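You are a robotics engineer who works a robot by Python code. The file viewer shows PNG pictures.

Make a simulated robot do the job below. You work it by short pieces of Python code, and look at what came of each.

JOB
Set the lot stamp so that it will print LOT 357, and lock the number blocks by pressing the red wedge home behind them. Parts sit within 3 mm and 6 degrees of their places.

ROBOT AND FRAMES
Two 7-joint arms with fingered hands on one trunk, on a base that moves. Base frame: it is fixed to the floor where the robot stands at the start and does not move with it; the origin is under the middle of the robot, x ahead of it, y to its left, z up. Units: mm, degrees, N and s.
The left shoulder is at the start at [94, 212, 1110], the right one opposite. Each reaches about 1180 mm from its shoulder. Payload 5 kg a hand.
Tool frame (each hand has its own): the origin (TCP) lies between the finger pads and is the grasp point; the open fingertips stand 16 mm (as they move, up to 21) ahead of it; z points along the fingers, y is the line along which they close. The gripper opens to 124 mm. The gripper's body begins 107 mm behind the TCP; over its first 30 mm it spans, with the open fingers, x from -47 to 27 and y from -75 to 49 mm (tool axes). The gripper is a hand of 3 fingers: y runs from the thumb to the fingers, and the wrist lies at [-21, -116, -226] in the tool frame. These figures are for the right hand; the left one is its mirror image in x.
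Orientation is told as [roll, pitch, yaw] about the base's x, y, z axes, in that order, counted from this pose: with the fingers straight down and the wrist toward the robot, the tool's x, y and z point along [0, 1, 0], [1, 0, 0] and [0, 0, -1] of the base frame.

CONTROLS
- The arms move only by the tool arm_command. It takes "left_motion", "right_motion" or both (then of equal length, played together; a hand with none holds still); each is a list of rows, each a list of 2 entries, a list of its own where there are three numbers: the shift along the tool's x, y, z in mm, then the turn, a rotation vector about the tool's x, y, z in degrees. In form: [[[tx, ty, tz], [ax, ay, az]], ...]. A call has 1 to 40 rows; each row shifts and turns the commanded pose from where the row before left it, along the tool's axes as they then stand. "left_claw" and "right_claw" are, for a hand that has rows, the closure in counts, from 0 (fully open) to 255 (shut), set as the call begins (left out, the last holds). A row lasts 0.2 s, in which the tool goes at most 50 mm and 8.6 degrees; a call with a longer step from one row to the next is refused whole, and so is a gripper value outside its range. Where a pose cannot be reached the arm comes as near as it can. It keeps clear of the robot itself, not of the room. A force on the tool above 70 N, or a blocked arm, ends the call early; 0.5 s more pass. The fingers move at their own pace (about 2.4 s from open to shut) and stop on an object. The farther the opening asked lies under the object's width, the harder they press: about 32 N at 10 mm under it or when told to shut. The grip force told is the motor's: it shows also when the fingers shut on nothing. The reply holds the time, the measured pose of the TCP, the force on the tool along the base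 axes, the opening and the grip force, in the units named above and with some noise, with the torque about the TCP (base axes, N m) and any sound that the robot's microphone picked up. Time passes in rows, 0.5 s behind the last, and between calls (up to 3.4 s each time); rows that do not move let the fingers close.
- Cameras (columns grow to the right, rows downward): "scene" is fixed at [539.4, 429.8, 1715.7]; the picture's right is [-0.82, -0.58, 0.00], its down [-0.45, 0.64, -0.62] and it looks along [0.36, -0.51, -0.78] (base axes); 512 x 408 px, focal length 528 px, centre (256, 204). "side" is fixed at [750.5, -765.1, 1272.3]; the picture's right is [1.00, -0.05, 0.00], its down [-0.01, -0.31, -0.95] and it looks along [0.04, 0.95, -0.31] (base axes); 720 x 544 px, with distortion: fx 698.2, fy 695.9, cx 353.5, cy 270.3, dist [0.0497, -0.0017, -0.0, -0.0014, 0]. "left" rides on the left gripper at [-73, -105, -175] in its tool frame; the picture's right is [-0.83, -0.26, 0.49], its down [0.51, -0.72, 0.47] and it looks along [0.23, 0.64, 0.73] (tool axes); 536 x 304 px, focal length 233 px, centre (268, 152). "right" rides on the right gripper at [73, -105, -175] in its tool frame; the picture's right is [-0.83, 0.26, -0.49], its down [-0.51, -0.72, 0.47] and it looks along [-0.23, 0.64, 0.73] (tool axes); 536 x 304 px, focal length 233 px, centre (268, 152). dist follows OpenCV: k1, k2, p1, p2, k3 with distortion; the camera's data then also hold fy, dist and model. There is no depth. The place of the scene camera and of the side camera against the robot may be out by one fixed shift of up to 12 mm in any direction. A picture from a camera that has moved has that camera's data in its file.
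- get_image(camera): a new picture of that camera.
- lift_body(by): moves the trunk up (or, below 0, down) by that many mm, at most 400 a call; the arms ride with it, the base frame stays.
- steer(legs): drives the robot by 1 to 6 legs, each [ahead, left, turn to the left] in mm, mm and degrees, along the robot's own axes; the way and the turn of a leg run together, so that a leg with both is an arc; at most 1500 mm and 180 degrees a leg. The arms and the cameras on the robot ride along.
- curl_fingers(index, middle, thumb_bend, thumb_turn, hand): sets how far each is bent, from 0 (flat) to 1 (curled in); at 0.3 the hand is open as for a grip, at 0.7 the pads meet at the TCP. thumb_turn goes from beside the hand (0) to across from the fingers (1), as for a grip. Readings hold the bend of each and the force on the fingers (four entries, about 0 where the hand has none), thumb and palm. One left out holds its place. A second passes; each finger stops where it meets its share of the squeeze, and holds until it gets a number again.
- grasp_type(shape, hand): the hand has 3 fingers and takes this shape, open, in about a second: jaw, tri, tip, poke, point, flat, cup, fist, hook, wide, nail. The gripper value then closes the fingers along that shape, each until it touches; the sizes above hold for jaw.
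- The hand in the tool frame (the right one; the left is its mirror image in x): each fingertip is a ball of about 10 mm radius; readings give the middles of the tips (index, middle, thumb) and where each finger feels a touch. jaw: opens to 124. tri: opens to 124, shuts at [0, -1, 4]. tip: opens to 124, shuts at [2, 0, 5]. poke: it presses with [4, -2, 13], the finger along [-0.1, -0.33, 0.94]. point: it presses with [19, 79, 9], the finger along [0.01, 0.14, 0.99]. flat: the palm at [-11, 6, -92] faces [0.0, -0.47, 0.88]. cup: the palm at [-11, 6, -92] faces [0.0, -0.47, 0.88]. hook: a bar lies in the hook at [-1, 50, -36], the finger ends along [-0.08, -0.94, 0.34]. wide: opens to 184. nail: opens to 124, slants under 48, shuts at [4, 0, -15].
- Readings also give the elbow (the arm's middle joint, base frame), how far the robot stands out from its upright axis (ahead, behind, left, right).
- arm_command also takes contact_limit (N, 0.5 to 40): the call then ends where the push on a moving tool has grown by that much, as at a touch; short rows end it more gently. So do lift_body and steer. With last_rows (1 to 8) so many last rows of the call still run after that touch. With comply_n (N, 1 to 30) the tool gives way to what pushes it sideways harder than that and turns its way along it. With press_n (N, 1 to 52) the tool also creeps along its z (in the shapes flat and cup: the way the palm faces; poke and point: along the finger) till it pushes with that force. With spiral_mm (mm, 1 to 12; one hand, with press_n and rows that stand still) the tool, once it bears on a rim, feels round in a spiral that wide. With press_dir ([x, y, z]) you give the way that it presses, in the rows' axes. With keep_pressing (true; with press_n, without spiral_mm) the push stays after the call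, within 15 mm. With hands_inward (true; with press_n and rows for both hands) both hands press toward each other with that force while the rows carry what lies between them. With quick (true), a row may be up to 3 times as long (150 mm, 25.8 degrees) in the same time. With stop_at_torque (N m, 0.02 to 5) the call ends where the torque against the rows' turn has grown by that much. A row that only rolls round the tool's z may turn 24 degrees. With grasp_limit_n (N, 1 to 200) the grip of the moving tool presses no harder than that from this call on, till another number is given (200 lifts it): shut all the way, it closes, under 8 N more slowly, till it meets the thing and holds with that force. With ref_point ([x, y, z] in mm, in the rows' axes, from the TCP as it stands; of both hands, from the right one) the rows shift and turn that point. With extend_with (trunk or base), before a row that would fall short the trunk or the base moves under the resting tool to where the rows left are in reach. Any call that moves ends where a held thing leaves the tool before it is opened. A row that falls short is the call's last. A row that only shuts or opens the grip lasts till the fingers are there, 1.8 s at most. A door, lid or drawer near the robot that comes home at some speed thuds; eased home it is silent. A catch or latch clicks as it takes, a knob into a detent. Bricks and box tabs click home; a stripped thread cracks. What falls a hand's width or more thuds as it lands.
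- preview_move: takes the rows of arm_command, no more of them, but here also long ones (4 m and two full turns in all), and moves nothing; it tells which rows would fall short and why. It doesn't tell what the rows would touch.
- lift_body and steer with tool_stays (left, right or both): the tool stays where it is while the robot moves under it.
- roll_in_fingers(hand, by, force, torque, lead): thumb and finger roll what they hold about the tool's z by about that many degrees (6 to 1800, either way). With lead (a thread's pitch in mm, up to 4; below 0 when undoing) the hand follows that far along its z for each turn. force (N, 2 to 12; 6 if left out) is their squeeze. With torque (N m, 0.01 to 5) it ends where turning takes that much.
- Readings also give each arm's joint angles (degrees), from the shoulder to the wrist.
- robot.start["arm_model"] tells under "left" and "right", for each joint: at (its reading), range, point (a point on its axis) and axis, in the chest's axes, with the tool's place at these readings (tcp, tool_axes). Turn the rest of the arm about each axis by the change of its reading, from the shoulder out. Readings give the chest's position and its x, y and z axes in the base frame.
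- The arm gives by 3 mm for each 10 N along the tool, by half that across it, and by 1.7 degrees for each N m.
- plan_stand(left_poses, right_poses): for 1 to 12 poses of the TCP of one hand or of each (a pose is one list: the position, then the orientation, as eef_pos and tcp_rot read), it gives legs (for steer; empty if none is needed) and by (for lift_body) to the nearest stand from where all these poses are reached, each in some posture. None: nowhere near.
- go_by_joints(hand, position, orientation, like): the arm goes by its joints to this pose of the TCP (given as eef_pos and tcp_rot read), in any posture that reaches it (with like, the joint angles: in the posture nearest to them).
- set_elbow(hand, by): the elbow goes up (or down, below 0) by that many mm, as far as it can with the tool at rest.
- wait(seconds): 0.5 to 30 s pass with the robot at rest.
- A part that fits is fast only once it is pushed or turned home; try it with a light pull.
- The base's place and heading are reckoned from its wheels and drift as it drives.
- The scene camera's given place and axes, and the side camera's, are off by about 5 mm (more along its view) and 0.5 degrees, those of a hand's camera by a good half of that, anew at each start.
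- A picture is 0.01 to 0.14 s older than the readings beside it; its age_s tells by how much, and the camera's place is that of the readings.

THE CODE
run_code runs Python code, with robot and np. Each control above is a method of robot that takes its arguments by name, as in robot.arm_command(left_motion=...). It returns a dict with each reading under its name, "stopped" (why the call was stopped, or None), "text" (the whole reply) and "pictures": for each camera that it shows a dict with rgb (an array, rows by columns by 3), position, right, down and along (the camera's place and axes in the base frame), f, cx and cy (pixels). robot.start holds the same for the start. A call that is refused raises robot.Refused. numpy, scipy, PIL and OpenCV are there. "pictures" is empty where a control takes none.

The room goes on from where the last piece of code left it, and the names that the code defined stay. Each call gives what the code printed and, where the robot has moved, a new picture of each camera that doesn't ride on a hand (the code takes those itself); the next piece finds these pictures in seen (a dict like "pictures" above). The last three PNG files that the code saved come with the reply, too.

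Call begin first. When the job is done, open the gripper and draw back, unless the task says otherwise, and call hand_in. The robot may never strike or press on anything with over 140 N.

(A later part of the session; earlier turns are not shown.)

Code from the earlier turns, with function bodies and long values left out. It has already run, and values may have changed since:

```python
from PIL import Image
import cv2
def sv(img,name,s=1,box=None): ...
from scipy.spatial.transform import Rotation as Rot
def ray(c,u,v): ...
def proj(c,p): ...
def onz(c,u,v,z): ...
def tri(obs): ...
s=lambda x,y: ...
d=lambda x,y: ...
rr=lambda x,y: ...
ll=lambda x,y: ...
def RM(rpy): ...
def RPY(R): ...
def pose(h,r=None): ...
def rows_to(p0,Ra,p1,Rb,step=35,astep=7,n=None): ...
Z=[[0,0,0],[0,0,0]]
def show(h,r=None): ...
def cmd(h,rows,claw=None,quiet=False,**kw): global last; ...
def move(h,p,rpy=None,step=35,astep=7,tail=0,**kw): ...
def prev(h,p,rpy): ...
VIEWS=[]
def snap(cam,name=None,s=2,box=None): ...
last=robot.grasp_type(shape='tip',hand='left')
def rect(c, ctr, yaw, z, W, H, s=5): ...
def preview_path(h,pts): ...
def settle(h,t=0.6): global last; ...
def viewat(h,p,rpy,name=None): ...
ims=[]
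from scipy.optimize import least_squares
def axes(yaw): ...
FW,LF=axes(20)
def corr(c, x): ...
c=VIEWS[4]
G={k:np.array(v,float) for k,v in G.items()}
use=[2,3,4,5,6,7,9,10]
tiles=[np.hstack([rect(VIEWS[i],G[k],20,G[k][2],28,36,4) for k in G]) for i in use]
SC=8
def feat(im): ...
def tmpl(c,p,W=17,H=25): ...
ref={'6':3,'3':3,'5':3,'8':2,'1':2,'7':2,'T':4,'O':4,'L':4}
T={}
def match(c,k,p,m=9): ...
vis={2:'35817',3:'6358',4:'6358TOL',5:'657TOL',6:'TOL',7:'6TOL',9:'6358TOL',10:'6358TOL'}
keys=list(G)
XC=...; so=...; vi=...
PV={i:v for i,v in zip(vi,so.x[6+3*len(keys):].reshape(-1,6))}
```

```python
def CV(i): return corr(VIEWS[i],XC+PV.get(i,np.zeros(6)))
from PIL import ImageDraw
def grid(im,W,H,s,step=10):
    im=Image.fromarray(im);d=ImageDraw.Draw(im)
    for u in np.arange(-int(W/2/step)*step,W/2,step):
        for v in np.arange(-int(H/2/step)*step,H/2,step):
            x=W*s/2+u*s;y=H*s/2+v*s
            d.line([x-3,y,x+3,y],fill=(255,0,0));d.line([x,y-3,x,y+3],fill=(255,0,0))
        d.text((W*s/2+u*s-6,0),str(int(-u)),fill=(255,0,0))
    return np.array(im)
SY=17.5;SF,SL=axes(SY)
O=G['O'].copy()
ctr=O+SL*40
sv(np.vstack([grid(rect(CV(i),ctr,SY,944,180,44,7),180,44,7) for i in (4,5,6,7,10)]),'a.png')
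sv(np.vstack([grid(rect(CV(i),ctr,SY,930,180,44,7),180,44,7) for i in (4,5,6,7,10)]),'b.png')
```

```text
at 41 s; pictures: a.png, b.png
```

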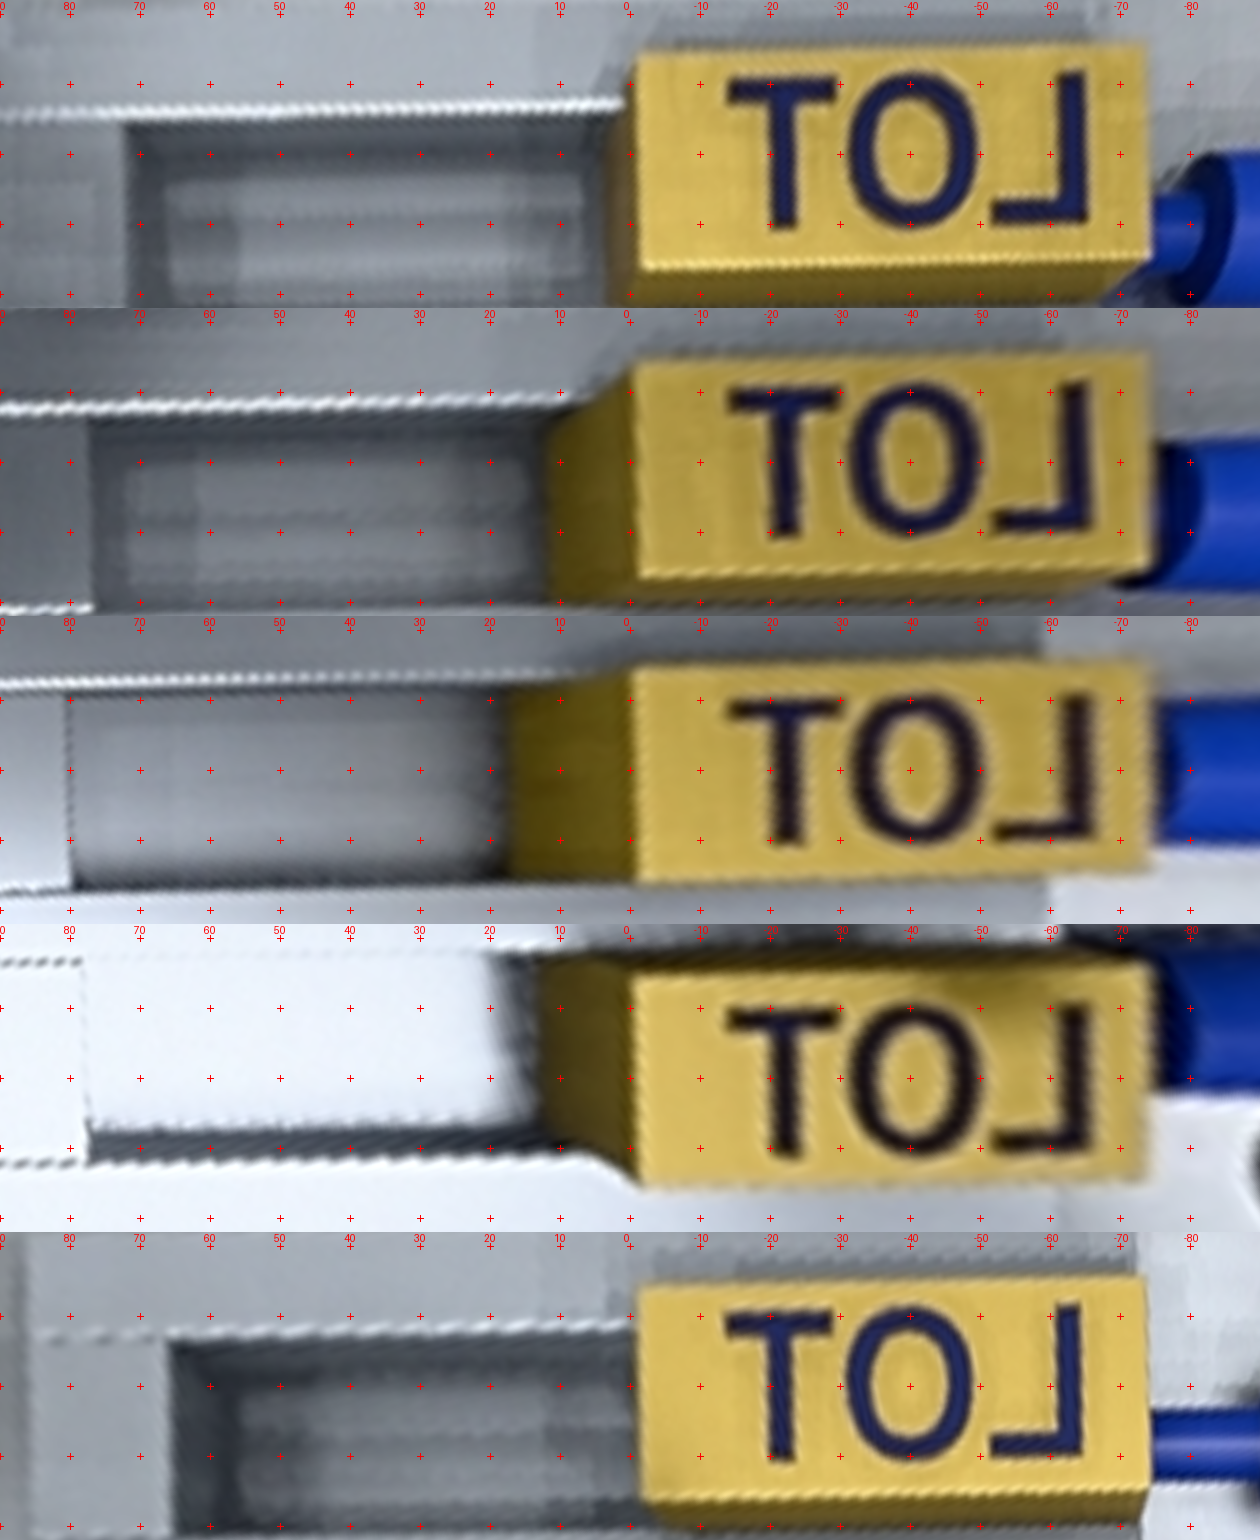

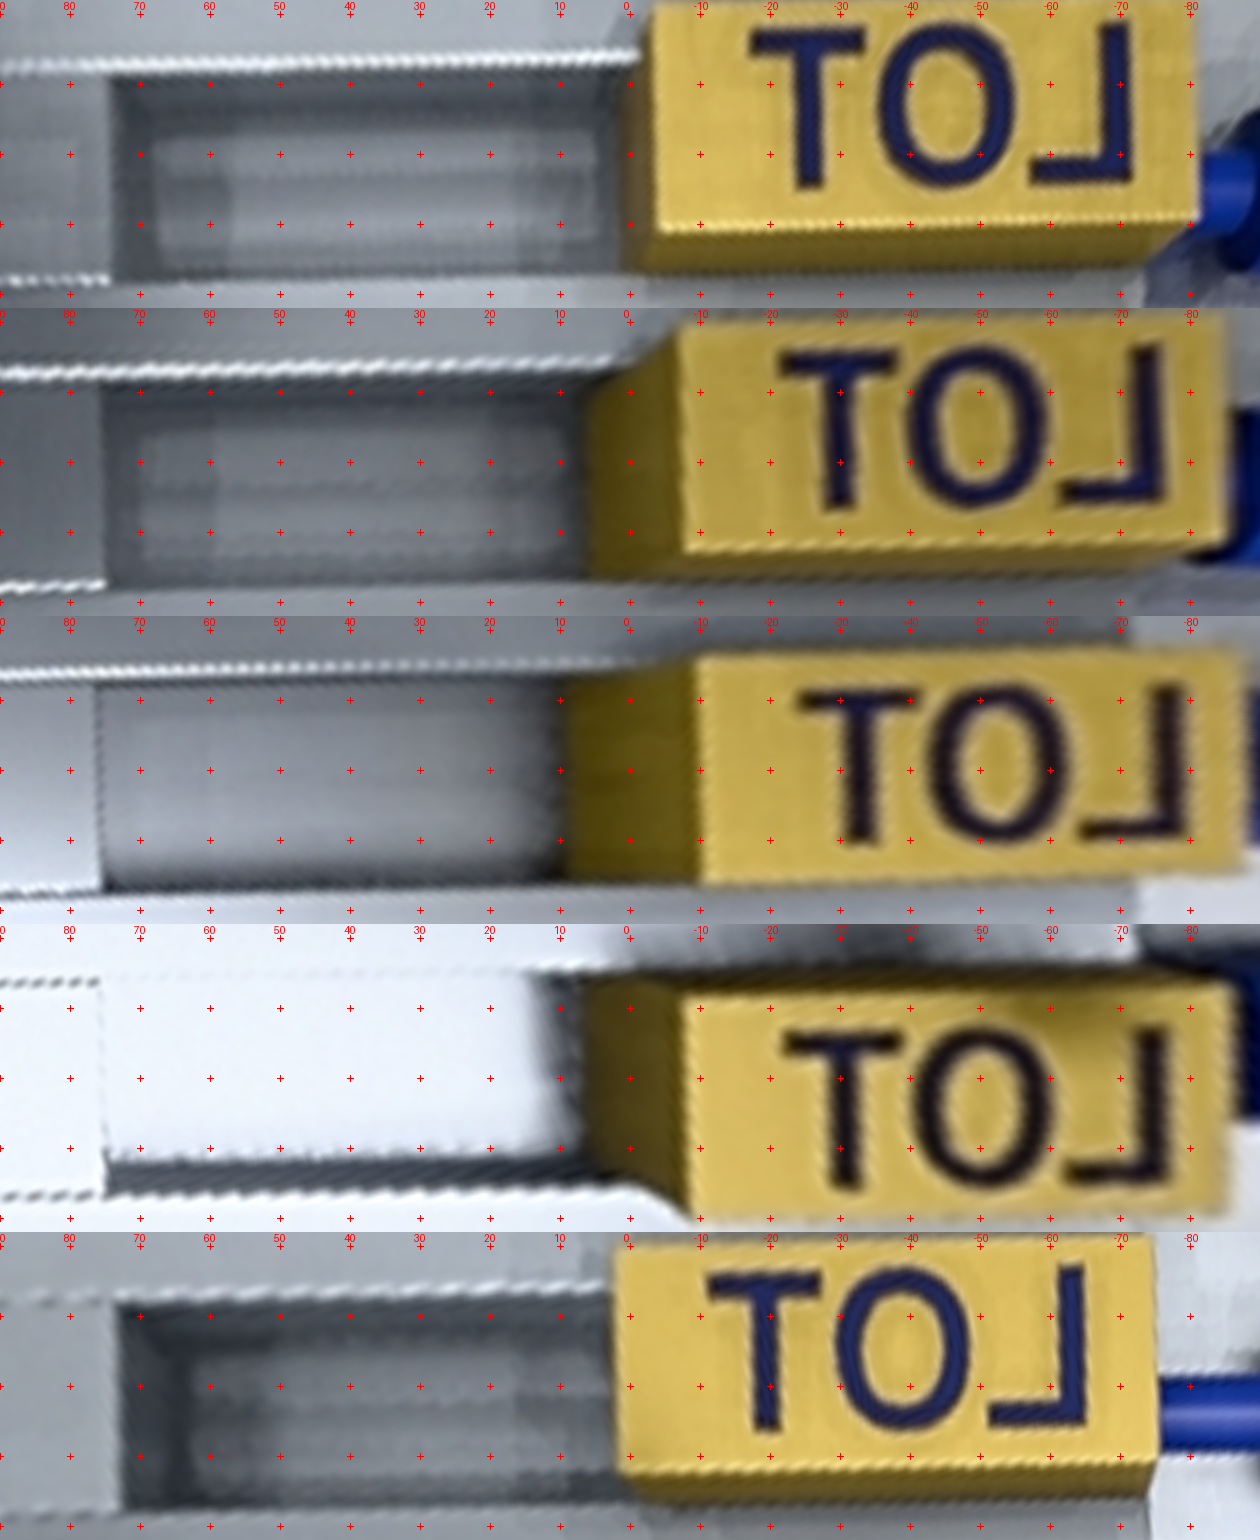

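```python
SY=18.6;SF,SL=axes(SY)
ctr=O+SL*40
sv(np.vstack([grid(rect(CV(i),ctr,SY,926.7,180,44,7),180,44,7) for i in (4,5,6,7,10)]),'a.png')
rc=(G['3']+G['7'])/2;RY=np.degrees(np.arctan2(G['6'][0]-G['7'][0],G['7'][1]-G['6'][1]));print(RY,rc)
sv(np.vstack([np.hstack([grid(rect(CV(i),G[k],RY,944,40,60,8),40,60,8,5) for k in ks]) for i,ks in ((2,'7853'),(3,'8536'),(10,'8536'))]),'b.png')
```

```text
19.689021353595322 [950.2  18.7 944.8]
at 41 s; pictures: a.png, b.png
```

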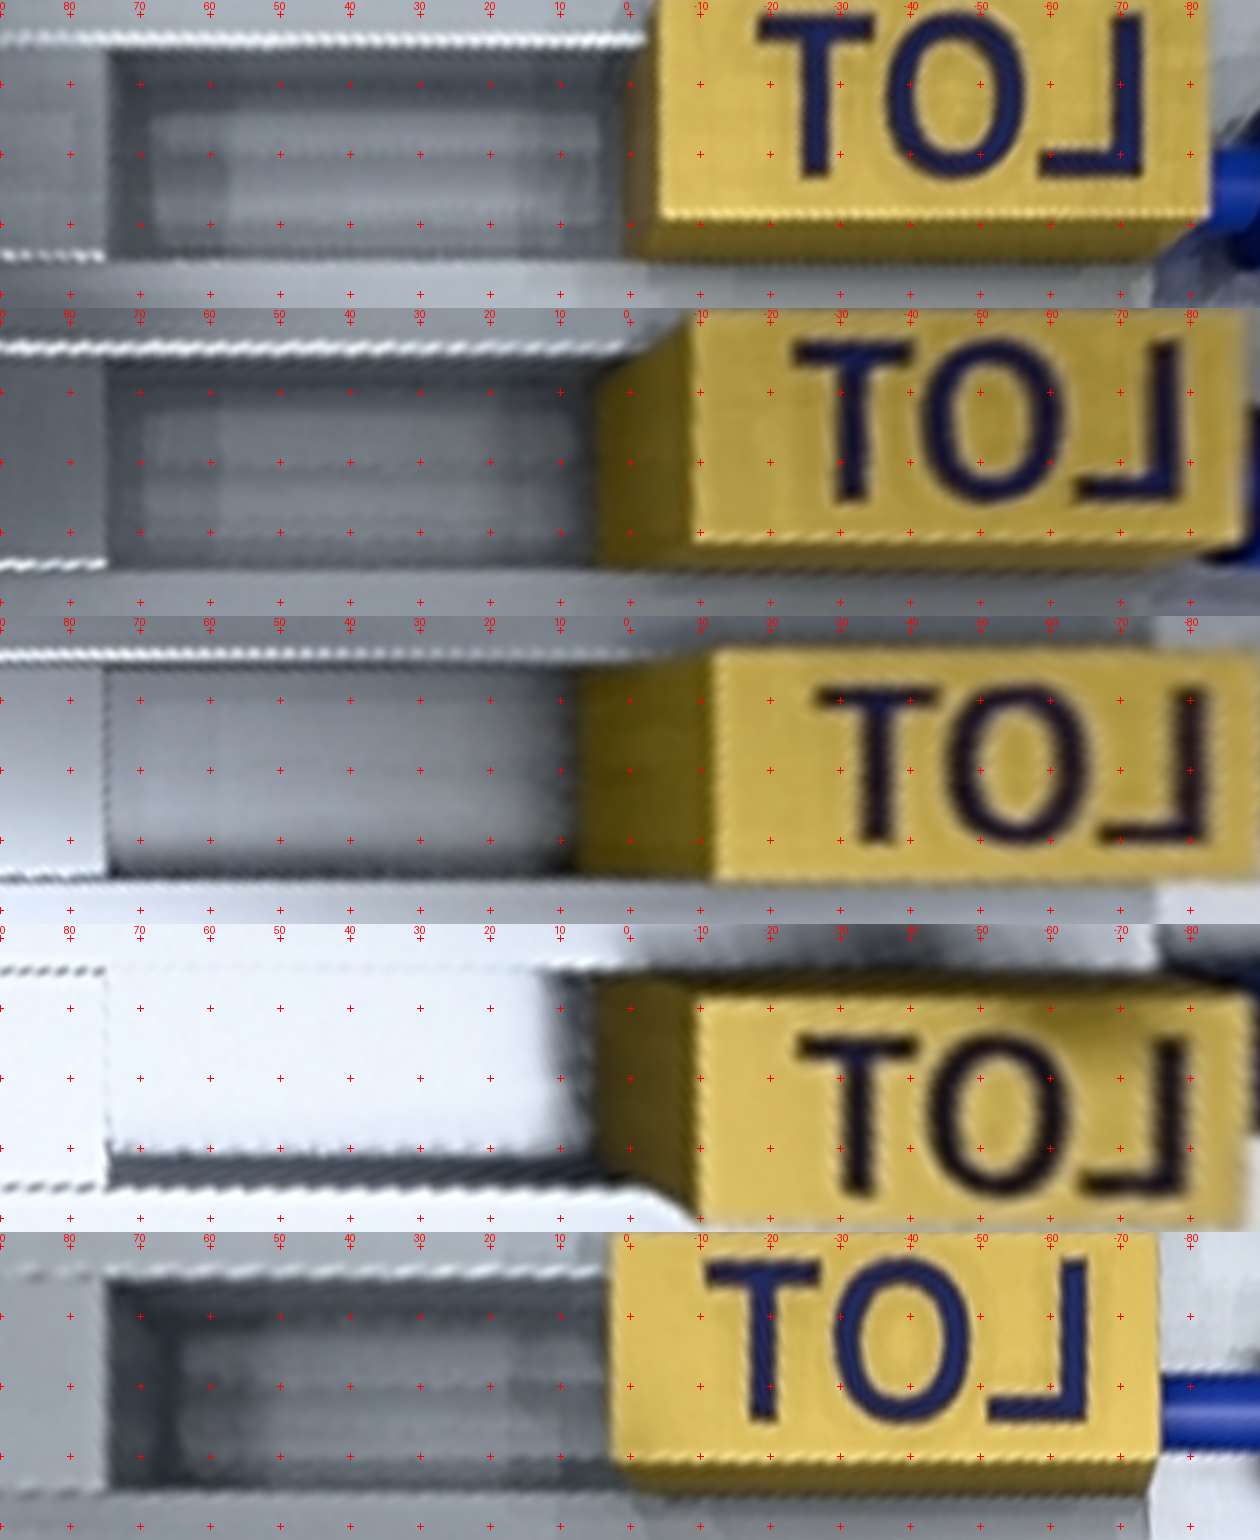

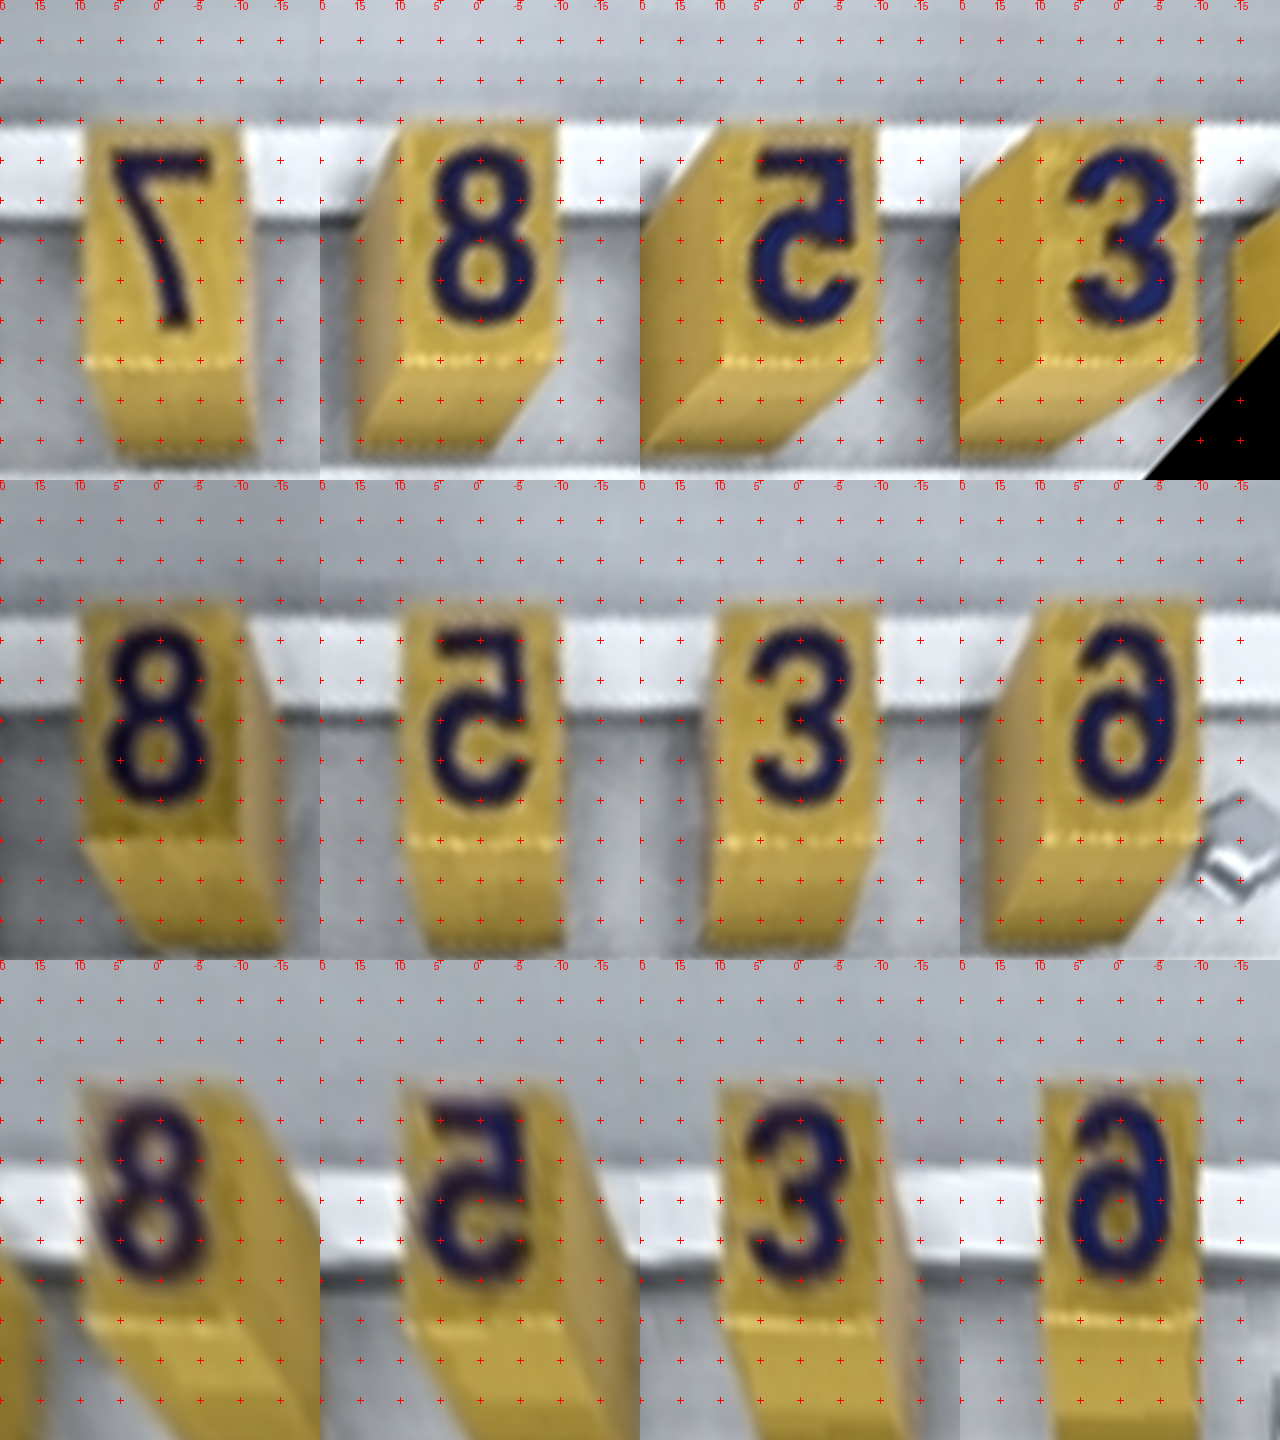

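```python
S0=O+SL*38.8+SF*0.3; S0[2]=0   # middle of the LOT block's end face
def SP(u,f=0,z=0): return S0+SL*u+SF*f+np.array([0,0,z])
move('left',SP(45,0,1000),[0,0,SY],tail=2)
for cl in (100,140,160,180,200,220,255):
    cmd('left',[Z]*3,claw=cl,quiet=True);print(cl,last['left_width'],last['left_grasp_force'],last['left_fingertips'],last['left_bend'])
    if cl==180: snap('left','a.png',2.5)
cmd('left',[Z]*3,claw=160);print(last['left_fingertips'])
```

```text
t=43.0 stop=None pos=[838.9, -74.6, 999.7] rot=[-0.2, -0.1, 18.6] F=[-0.2, -0.3, -1.1] M=[0.01, -0.02, 0.01] w=119.1 g=0.1
    ["left joints allow a turn about the tool's z of: [250.0, -110.0]"]
100 73.8 0.0 [[-0.2, 46.6, 4.9], [13.7, -4.1, -56.2], [-0.3, -48.3, 4.2]] [0.45, 0.93, 0.46, 1.0]
140 55.5 0.1 [[-0.3, 37.1, 4.4], [12.6, -4.2, -56.9], [0.2, -37.4, 4.3]] [0.51, 0.93, 0.52, 1.0]
160 46.0 0.1 [[-0.1, 32.9, 4.9], [12.6, -4.2, -56.9], [0.4, -33.7, 4.6]] [0.54, 0.93, 0.56, 1.0]
180 35.1 0.1 [[-1.8, 27.0, 5.4], [12.6, -4.2, -56.9], [0.2, -28.0, 3.9]] [0.58, 0.93, 0.59, 1.0]
view 11 left
200 25.1 0.0 [[-2.5, 23.6, 5.0], [12.6, -4.2, -56.9], [0.5, -23.7, 4.7]] [0.61, 0.93, 0.62, 1.0]
220 13.3 0.1 [[-2.1, 17.8, 6.0], [12.6, -5.0, -56.8], [0.1, -19.3, 4.3]] [0.63, 0.93, 0.65, 1.0]
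255 0.2 32.1 [[-3.9, 6.0, 5.4], [13.3, -5.4, -65.0], [1.9, -6.7, 2.8]] [0.69, 0.97, 0.7, 1.0]
t=54.4 stop=None pos=[839.2, -74.2, 999.6] rot=[-0.2, -0.1, 18.7] F=[-0.3, 0.3, 0.3] M=[0.02, 0.03, 0.0] w=44.4 g=0.0
    ["left joints allow a turn about the tool's z of: [250.0, -110.0]"]
[[-1.5, 31.7, 5.5], [13.1, -5.0, -56.7], [0.4, -33.7, 4.3]]
at 54 s; pictures: scene, side, a.png
```

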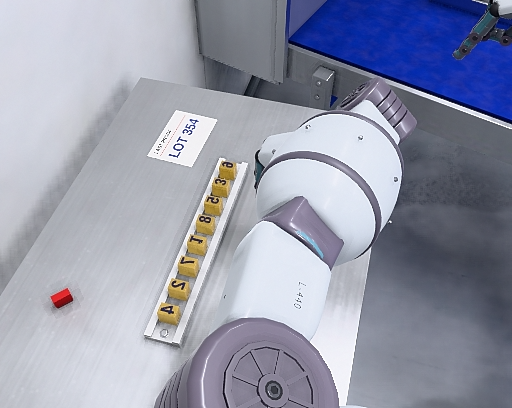

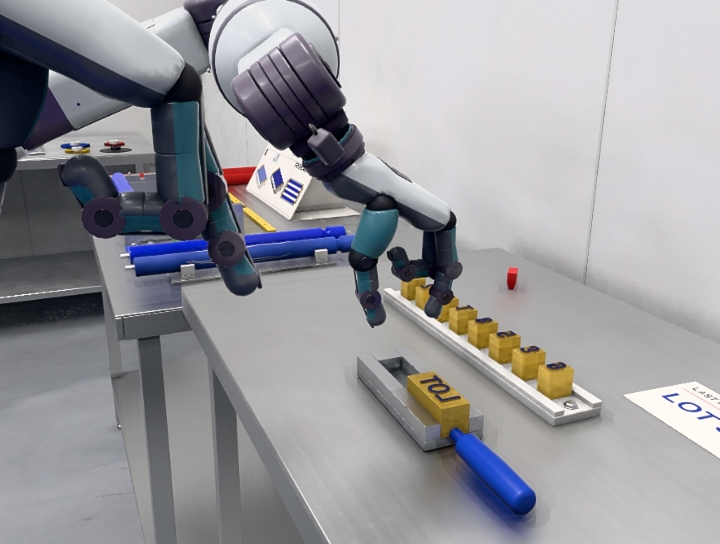

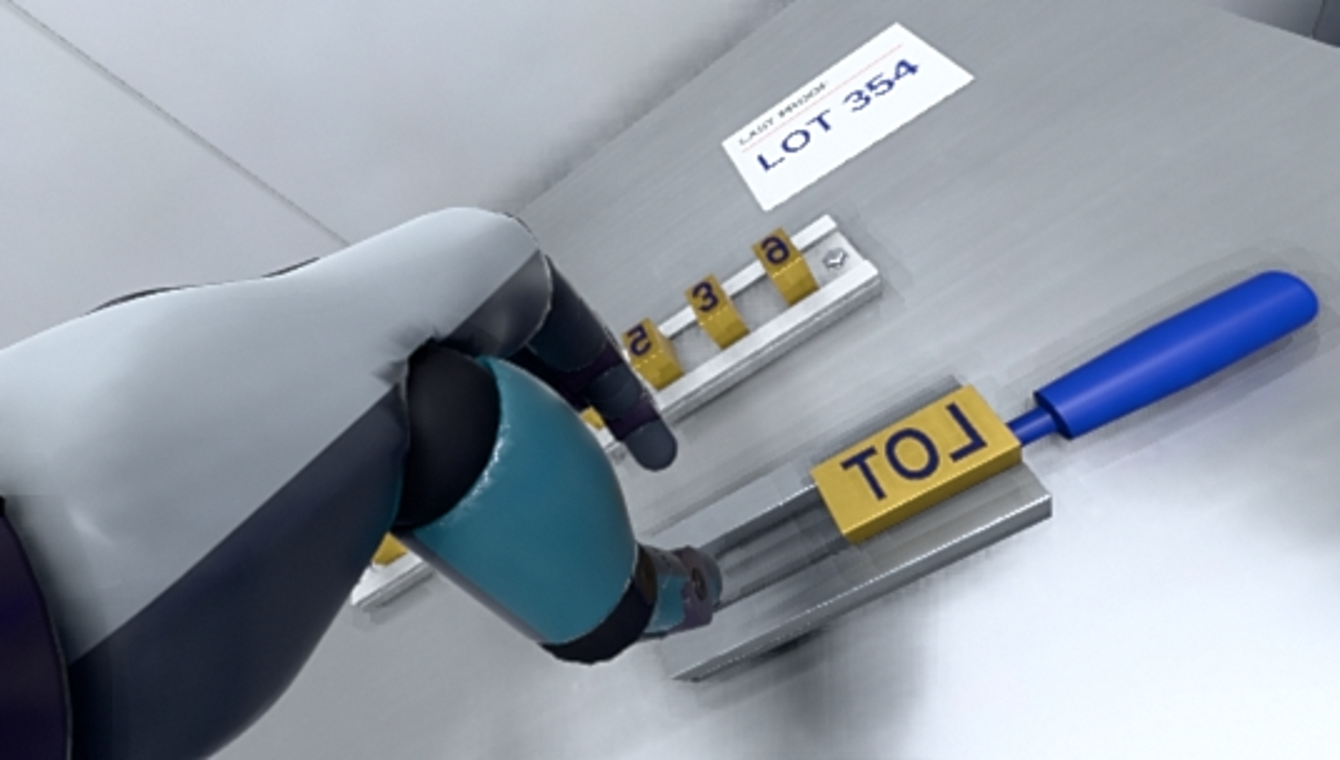

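```python
def goto(h,p,rpy,tol=0.35,n=3,**kw):
    move(h,p,rpy,tail=1,quiet=True,**kw)
    for i in range(n):
        if last['stopped']: break
        q,R=pose(h)
        if np.linalg.norm(q-p)<tol and np.degrees(Rot.from_matrix(R.T@RM(rpy)).magnitude())<0.2: break
        move(h,p,rpy,tail=1,quiet=True)
    show(h)
cmd('left',[Z]*2,claw=190,quiet=True)
goto('left',SP(40,0,956),[0,0,SY])
print(last['left_fingertips'])
cmd('left',[[[0,0,1],[0,0,0]]]*24,contact_limit=2.5)
print(last['left_fingertips'],last['left_finger forces']);print(last['text'][:300])
settle('left');show('left')
```

```text
t=58.3 stop=None pos=[839.8, -81.0, 956.1] rot=[-0.3, 0.4, 18.6] F=[0.4, -0.1, 0.7] M=[0.02, -0.03, 0.02] w=32.5 g=0.1
    ["left joints allow a turn about the tool's z of: [250.0, -110.0]"]
[[-2.7, 25.8, 5.3], [14.0, -3.9, -57.8], [-0.4, -27.4, 2.6]]
t=61.6 stop=stopped in row 14 (left hand): the force on the tool changed by as much as was asked; the commanded pose now lies on the row's line, as far along as the tool got pos=[838.9, -82.0, 944.5] rot=[-0.3, 0.4, 18.6] F=[-0.2, 0.6, 1.3] M=[0.01, -0.05, 0.0] w=32.9 g=0.0
    ["left joints allow a turn about the tool's z of: [250.0, -110.0]", "stopped in row 14 (left hand): the force on the tool changed by as much as was asked; the commanded pose now lies on the row's line, as far along as the tool got"]
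[[-1.4, 25.5, 4.6], [14.0, -3.9, -57.8], [-0.4, -27.4, 2.6]] [0.6, 0.0, 0.1, 0.0, 0.0, 0.1]
time_s: 61.6
left_eef_pos: [838.9, -82.0, 944.5]
left_tcp_rot: [-0.3, 0.4, 18.6]
left_wrist_force: [-0.2, 0.6, 1.3]
left_moment: [0.01, -0.05, 0.0]
left_width: 32.9
left_grasp_force: 0.0
left_shape: tip
left_bend: [0.59, 0.93, 0.59, 1.0]
left_finger forces: [0.6, 0.0, 0.1, 0.0, 0.0, 0.1]
left_finger
t=62.2 stop=None pos=[838.9, -82.0, 944.5] rot=[-0.3, 0.3, 18.6] F=[0.6, 0.5, 0.2] M=[0.01, -0.02, -0.01] w=32.7 g=0.1
at 62 s; pictures: scene, side
```

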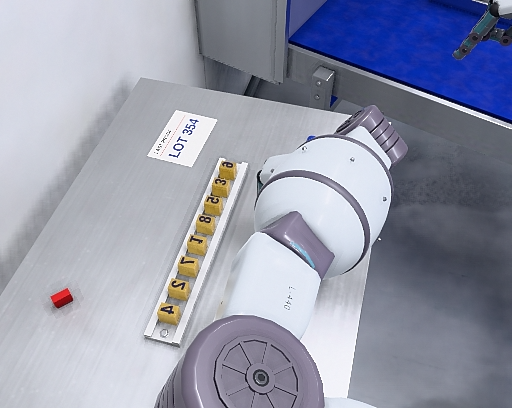

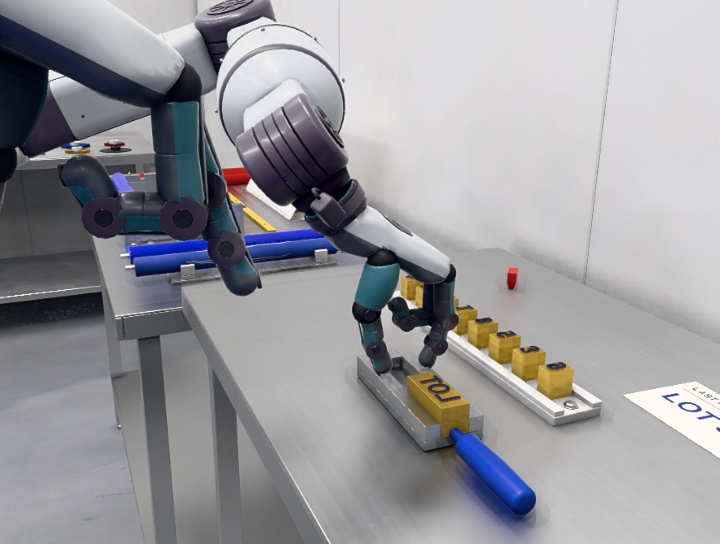

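```python
DZ=2.5
XC[2]-=DZ
for k in G: G[k][2]+=DZ
move('left',SP(40,0,990),[0,0,SY],quiet=True)
cmd('left',[Z],claw=150,quiet=True)
p3=G['3'].copy()
goto('left',[p3[0],p3[1],985],[0,0,RY]);print(last['left_fingertips'],last['left_joint angles'],last['left_elbow'])
preview_path('left',[([790,80,1000],[0,0,-95]),([790,80,933],[0,0,-95]),([790,80,1000],[0,0,-95]),([790,80,1000],[0,0,0]),([790,80,1000],[0,0,85]),([790,80,933],[0,0,85])])
# response to small commands
for d in ([1,0,0],[1,0,0],[-1,0,0],[-1,0,0],[0,1,0],[0,1,0],[0,-1,0],[0,-1,0]):
    cmd('left',[[d,[0,0,0]],Z],quiet=True);q,R=pose('left');print(d,RM([0,0,RY]).T@(q-[p3[0],p3[1],985]),last['left_tcp_rot'],last['robot x, y, heading'])
```

```text
t=67.5 stop=None pos=[981.8, -68.5, 985.4] rot=[-0.1, -0.1, 19.8] F=[0.7, -0.9, 0.0] M=[0.06, -0.01, -0.04] w=50.2 g=0.0
    ["left joints allow a turn about the tool's z of: [160.0, -90.0]"]
[[0.5, 35.4, 5.1], [14.0, -3.9, -57.8], [0.2, -35.9, 2.8]] [143.3, 14.4, -105.0, 83.2, 71.7, -80.9, 90.6] [650.0, 297.9, 1254.4]
24 every row is in reach
left fingertips at the last pose, as now bent (base frame): [[795.0, 116.0, 926.0], [778.0, 78.0, 988.0], [788.0, 45.0, 928.0]]
[1, 0, 0] [0.1 0.9 0.7] [-0.1, -0.1, 19.8] [108.9, -2.2, 0.1]
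[1, 0, 0] [-0.   0.9  0.7] [-0.1, -0.1, 19.8] [108.9, -2.2, 0.1]
[-1, 0, 0] [-0.   0.9  0.7] [-0.1, -0.1, 19.8] [108.9, -2.2, 0.1]
[-1, 0, 0] [-1.5  1.7  2.2] [-0.1, -0.1, 19.8] [108.9, -2.2, 0.1]
[0, 1, 0] [-1.7  1.9  1.8] [-0.1, -0.1, 19.8] [108.9, -2.3, 0.1]
[0, 1, 0] [-1.   3.1  1.4] [-0.1, -0.1, 19.8] [108.9, -2.3, 0.1]
[0, -1, 0] [-0.6  2.8  1. ] [-0.1, -0.1, 19.8] [108.9, -2.2, 0.1]
[0, -1, 0] [-2.2  1.5  1.7] [-0.1, -0.1, 19.8] [108.9, -2.3, 0.1]
at 72 s; pictures: scene, side
```

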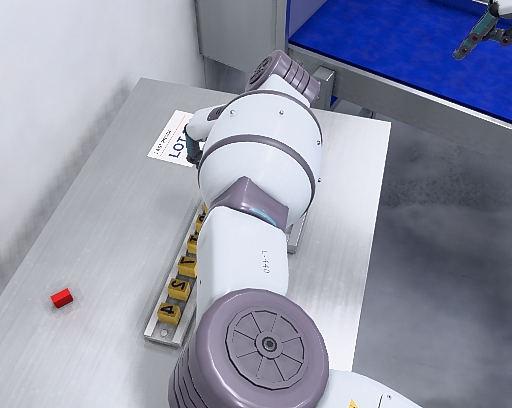

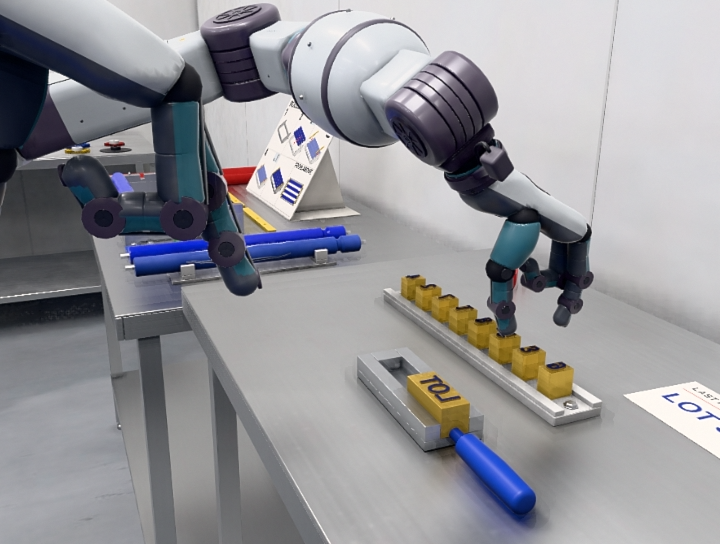

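```python
RF,RL=axes(RY)
def grip_pose(k): 
    p=G[k]+RL*1.0+RF*0.4; p[2]=945.5; return p
g=grip_pose('3')
goto('left',g+[0,0,22],[0,0,RY],n=2)
move('left',g,[0,0,RY],step=4,contact_limit=4,tail=1)
print('err',RM([0,0,RY]).T@(pose('left')[0]-g),last['left_fingertips'])
c=snap('left','a.png',5,(200,130,380,280))
```

```text
t=73.5 stop=None pos=[983.4, -65.5, 966.1] rot=[-0.1, 0.4, 20.0] F=[0.1, 0.3, 0.4] M=[0.02, 0.02, 0.0] w=50.2 g=0.1
    ["left joints allow a turn about the tool's z of: [160.0, -90.0]"]
t=75.4 stop=None pos=[979.9, -68.9, 946.0] rot=[0.1, 0.0, 19.6] F=[0.3, -0.4, -0.3] M=[0.0, 0.0, 0.01] w=50.2 g=0.1
    ["left joints allow a turn about the tool's z of: [170.0, -100.0]"]
err [-0.9 -2.1 -0.5] [[0.5, 35.4, 5.1], [14.0, -3.9, -57.8], [0.2, -35.9, 2.8]]
view 12 left
at 75 s; pictures: scene, side, a.png
```

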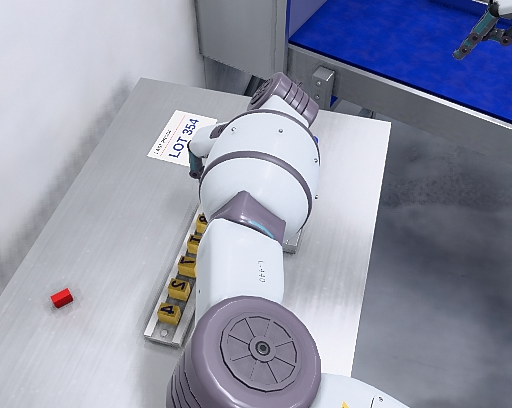

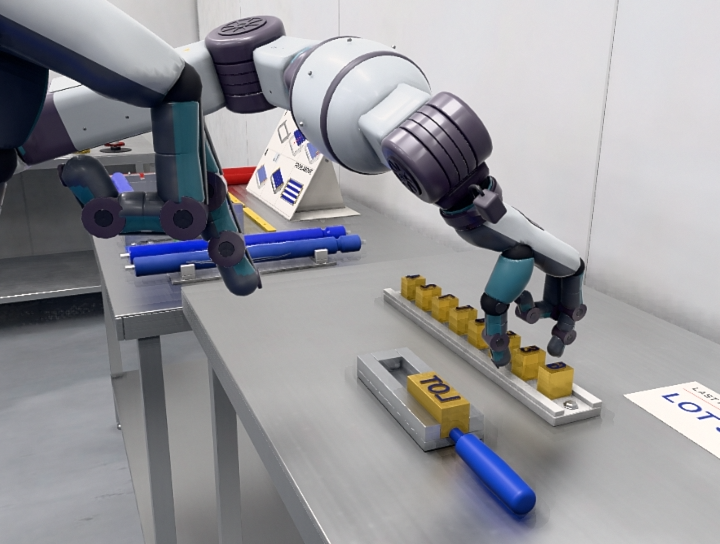

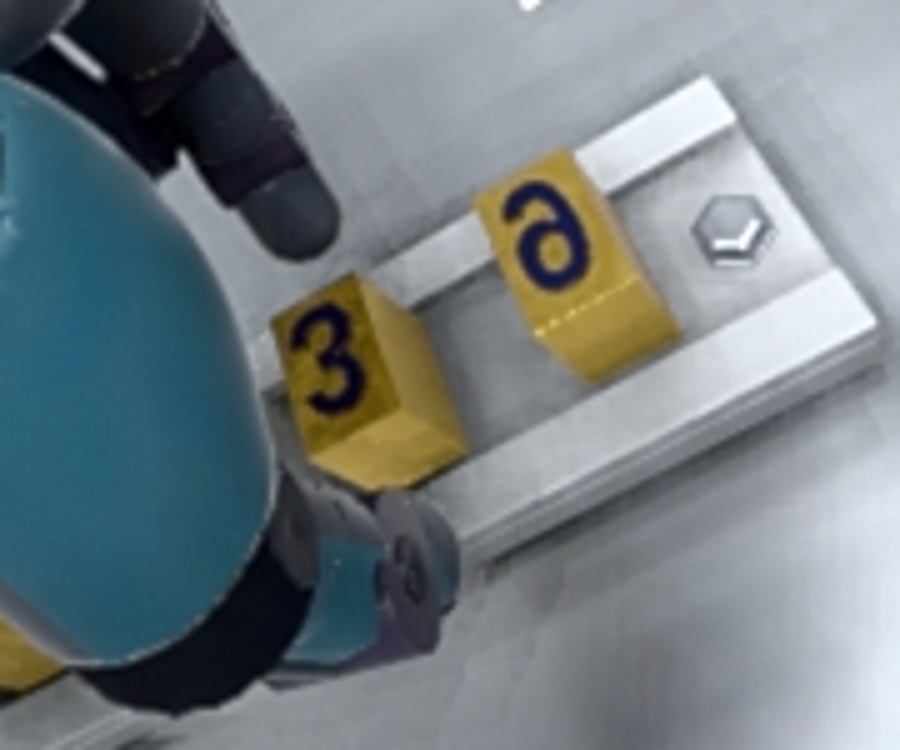

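```python
def nudge(h,p,rpy,tol=0.6,n=5,gain=0.6):
    for i in range(n):
        q,R=pose(h);e=R.T@(np.array(p)-q);a=np.degrees(Rot.from_matrix(R.T@RM(rpy)).as_rotvec())
        if np.abs(e).max()<tol and np.abs(a).max()<0.45: break
        a=a*gain*(np.abs(a)>0.3)
        cmd(h,[[(e*gain).tolist(),a.tolist()]],quiet=True)
    q,R=pose(h);print('err(tool)',R.T@(q-p),last[h+'_tcp_rot'],last[h+'_wrist_force'],i)
def boxlines(top,R,w=20,d=30,hh=30):
    # top: middle of top face; R columns: along(20), across(30), up
    c=[top+R@np.array([a*w/2,b*d/2,-e*hh]) for e in(0,1) for a,b in((1,1),(1,-1),(-1,-1),(-1,1))]
    return [(c[i],c[j]) for i,j in [(0,1),(1,2),(2,3),(3,0),(4,5),(5,6),(6,7),(7,4),(0,4),(1,5),(2,6),(3,7)]]
def RB(yaw):
    f,l=axes(yaw);return np.array([-l,f,[0,0,1]]).T
def overlay(c,lines=(),balls=(),box=(200,130,380,280),s=5,name=None):
    im=Image.fromarray(c['rgb']).crop(box);im=im.resize((im.width*s,im.height*s),Image.BICUBIC);d=ImageDraw.Draw(im)
    for a,b in lines:
        uv=(proj(c,[a,b])-box[:2])*s;d.line(uv.ravel().tolist(),fill=(255,0,0))
    for b in balls:
        uv=(proj(c,b)[0]-box[:2])*s;r=10*c['f']/((b-c['position'])@c['along'])*s
        d.ellipse([uv[0]-r,uv[1]-r,uv[0]+r,uv[1]+r],outline=(0,255,0))
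    if name: im.save(name)
    return np.array(im)
def tipsW(h='left'):
    p,R=pose(h);t=np.array(last[h+'_fingertips']);return [p+R@t[0],p+R@t[2]]
nudge('left',g,[0,0,RY])
c=corr(snap('left'),XC)
overlay(c,boxlines(G['3']-[0,0,1],RB(RY))+boxlines(G['6']-[0,0,1],RB(RY)),tipsW(),name='a.png');
```

```text
err(tool) [-0.5  0.3 -1.3] [0.1, -0.1, 19.6] [0.5, 0.1, 0.4] 4
view 13 left
at 78 s; pictures: scene, side, a.png
```

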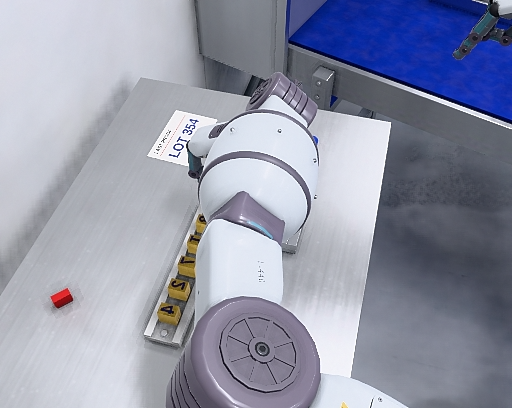

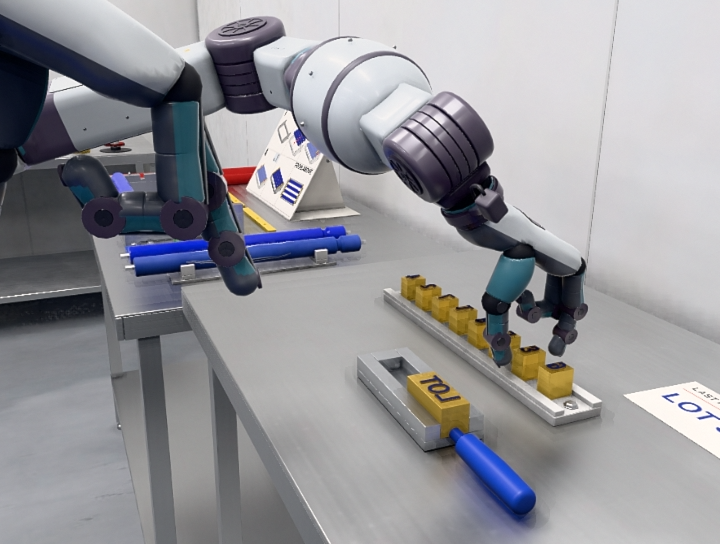

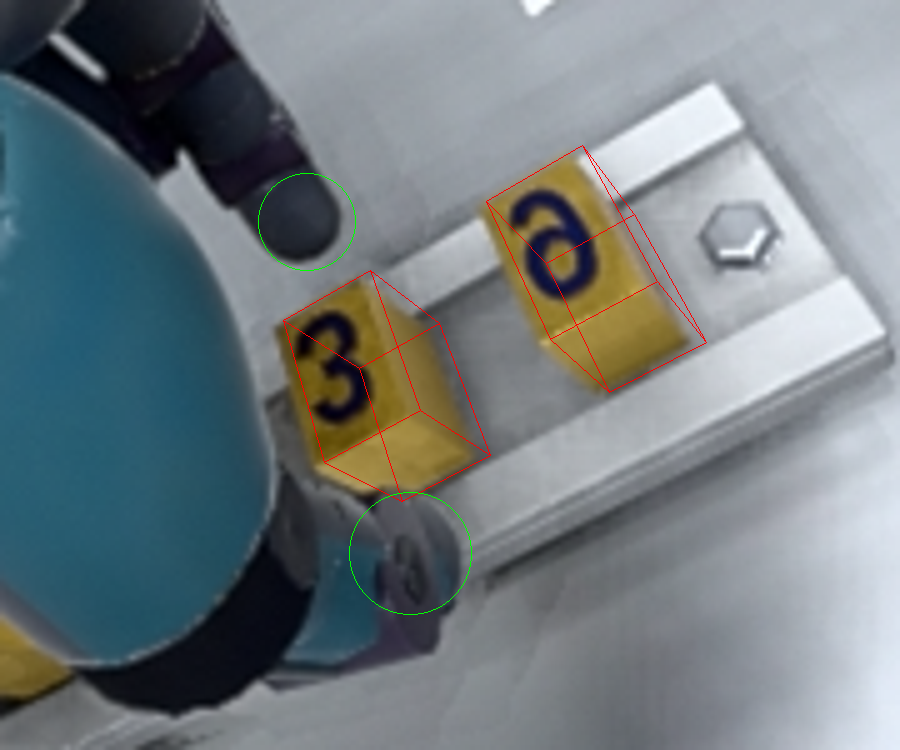

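```python
cmd('left',[[[0,0,1.5],[0,0,0]],Z])
cmd('left',[Z]*6,claw=255,grasp_limit_n=12)
print(last['left_fingertips'],last['left_finger forces'],[ (k,v) for k,v in last.items() if 'touch' in k])
gp=pose('left');c1=corr(snap('left'),XC)
cmd('left',[[[0,0,-4],[0,0,0]]]*4+[[[0,0,-10],[0,0,0]]]*4+[Z]*2)
print(last['left_fingertips'],last['left_finger forces'])
c2=corr(snap('left'),XC)
sv(np.hstack([overlay(c1,s=4),overlay(c2,s=4)]),'a.png')
```

```text
t=78.2 stop=None pos=[981.7, -67.2, 943.9] rot=[0.1, -0.1, 19.6] F=[0.9, 0.3, 0.1] M=[0.01, 0.0, 0.02] w=50.2 g=0.0
    ["left joints allow a turn about the tool's z of: [160.0, -100.0]"]
t=80.8 stop=None pos=[981.6, -67.3, 944.0] rot=[0.1, 0.0, 19.6] F=[-0.8, 0.2, 0.2] M=[0.01, 0.02, 0.01] w=24.1 g=12.1
    ["left joints allow a turn about the tool's z of: [160.0, -100.0]"]
[[-1.9, 18.3, 4.0], [11.2, -4.0, -69.8], [-0.8, -26.4, 3.5]] [11.0, 0.0, 0.0, 0.1, 11.3, 0.1] [('left_touch', [[-2.0, 12.1, 5.4], None, [0.2, -18.1, 3.3]])]
view 14 left
t=82.4 stop=stopped in row 6 (left hand): the held thing left the tool; the commanded pose is now the measured one pos=[983.6, -67.6, 966.0] rot=[0.1, -0.1, 19.6] F=[0.1, 0.7, 0.0] M=[0.01, -0.02, -0.03] w=13.9 g=12.3
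    ["left joints allow a turn about the tool's z of: [160.0, -100.0]", 'stopped in row 6 (left hand): the held thing left the tool; the commanded pose is now the measured one']
[[-3.9, 5.2, 1.9], [11.8, -2.9, -70.9], [-0.9, -12.3, 0.7]] [0.0, 0.0, 0.0, 0.0, 0.0, 0.1]
view 15 left
at 82 s; pictures: scene, side, a.png
```

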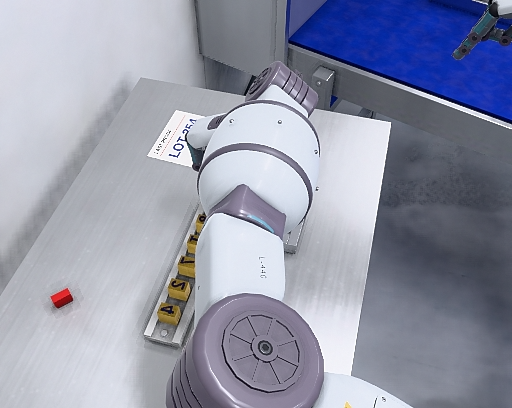

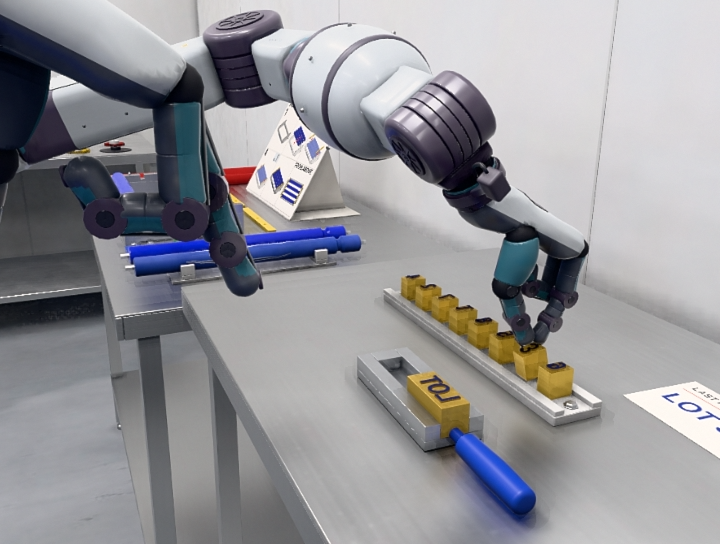

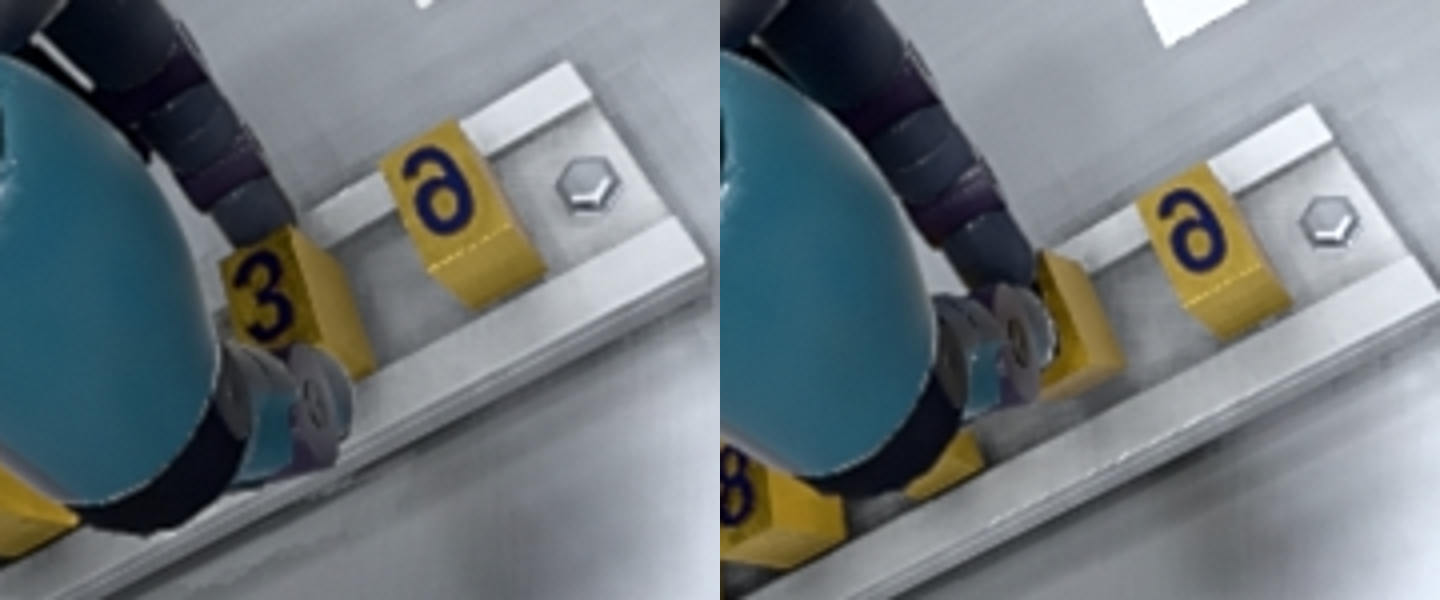

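```python
cmd('left',[[[0,0,-10],[0,0,0]]]*3)
cmd('left',[Z]*3,claw=150,quiet=True)
move('left',G['3']+RL*60+RF*-20+[0,0,35],[0,0,RY],tail=2);settle('left')
c=corr(snap('left'),XC)
overlay(c,boxlines(G['3']-[0,0,1],RB(RY))+boxlines(G['6']-[0,0,1],RB(RY))+boxlines(G['5']-[0,0,1],RB(RY)),tipsW(),box=(240,80,440,240),name='a.png');
sv(snap('side')['rgb'],'b.png',8,(470,310,610,420))
```

```text
t=84.0 stop=None pos=[982.7, -66.5, 994.6] rot=[0.1, -0.1, 19.5] F=[-0.4, 0.2, 0.5] M=[0.02, -0.01, -0.02] w=0.0 g=11.8
    ["left joints allow a turn about the tool's z of: [160.0, -90.0]"]
t=86.7 stop=None pos=[941.8, -18.8, 985.5] rot=[0.1, -0.1, 19.6] F=[1.3, 0.2, -0.3] M=[-0.03, -0.03, 0.01] w=50.5 g=0.0
    ["left joints allow a turn about the tool's z of: [210.0, -120.0]"]
view 16 left
view 17 side
at 87 s; pictures: scene, side, a.png, b.png
```

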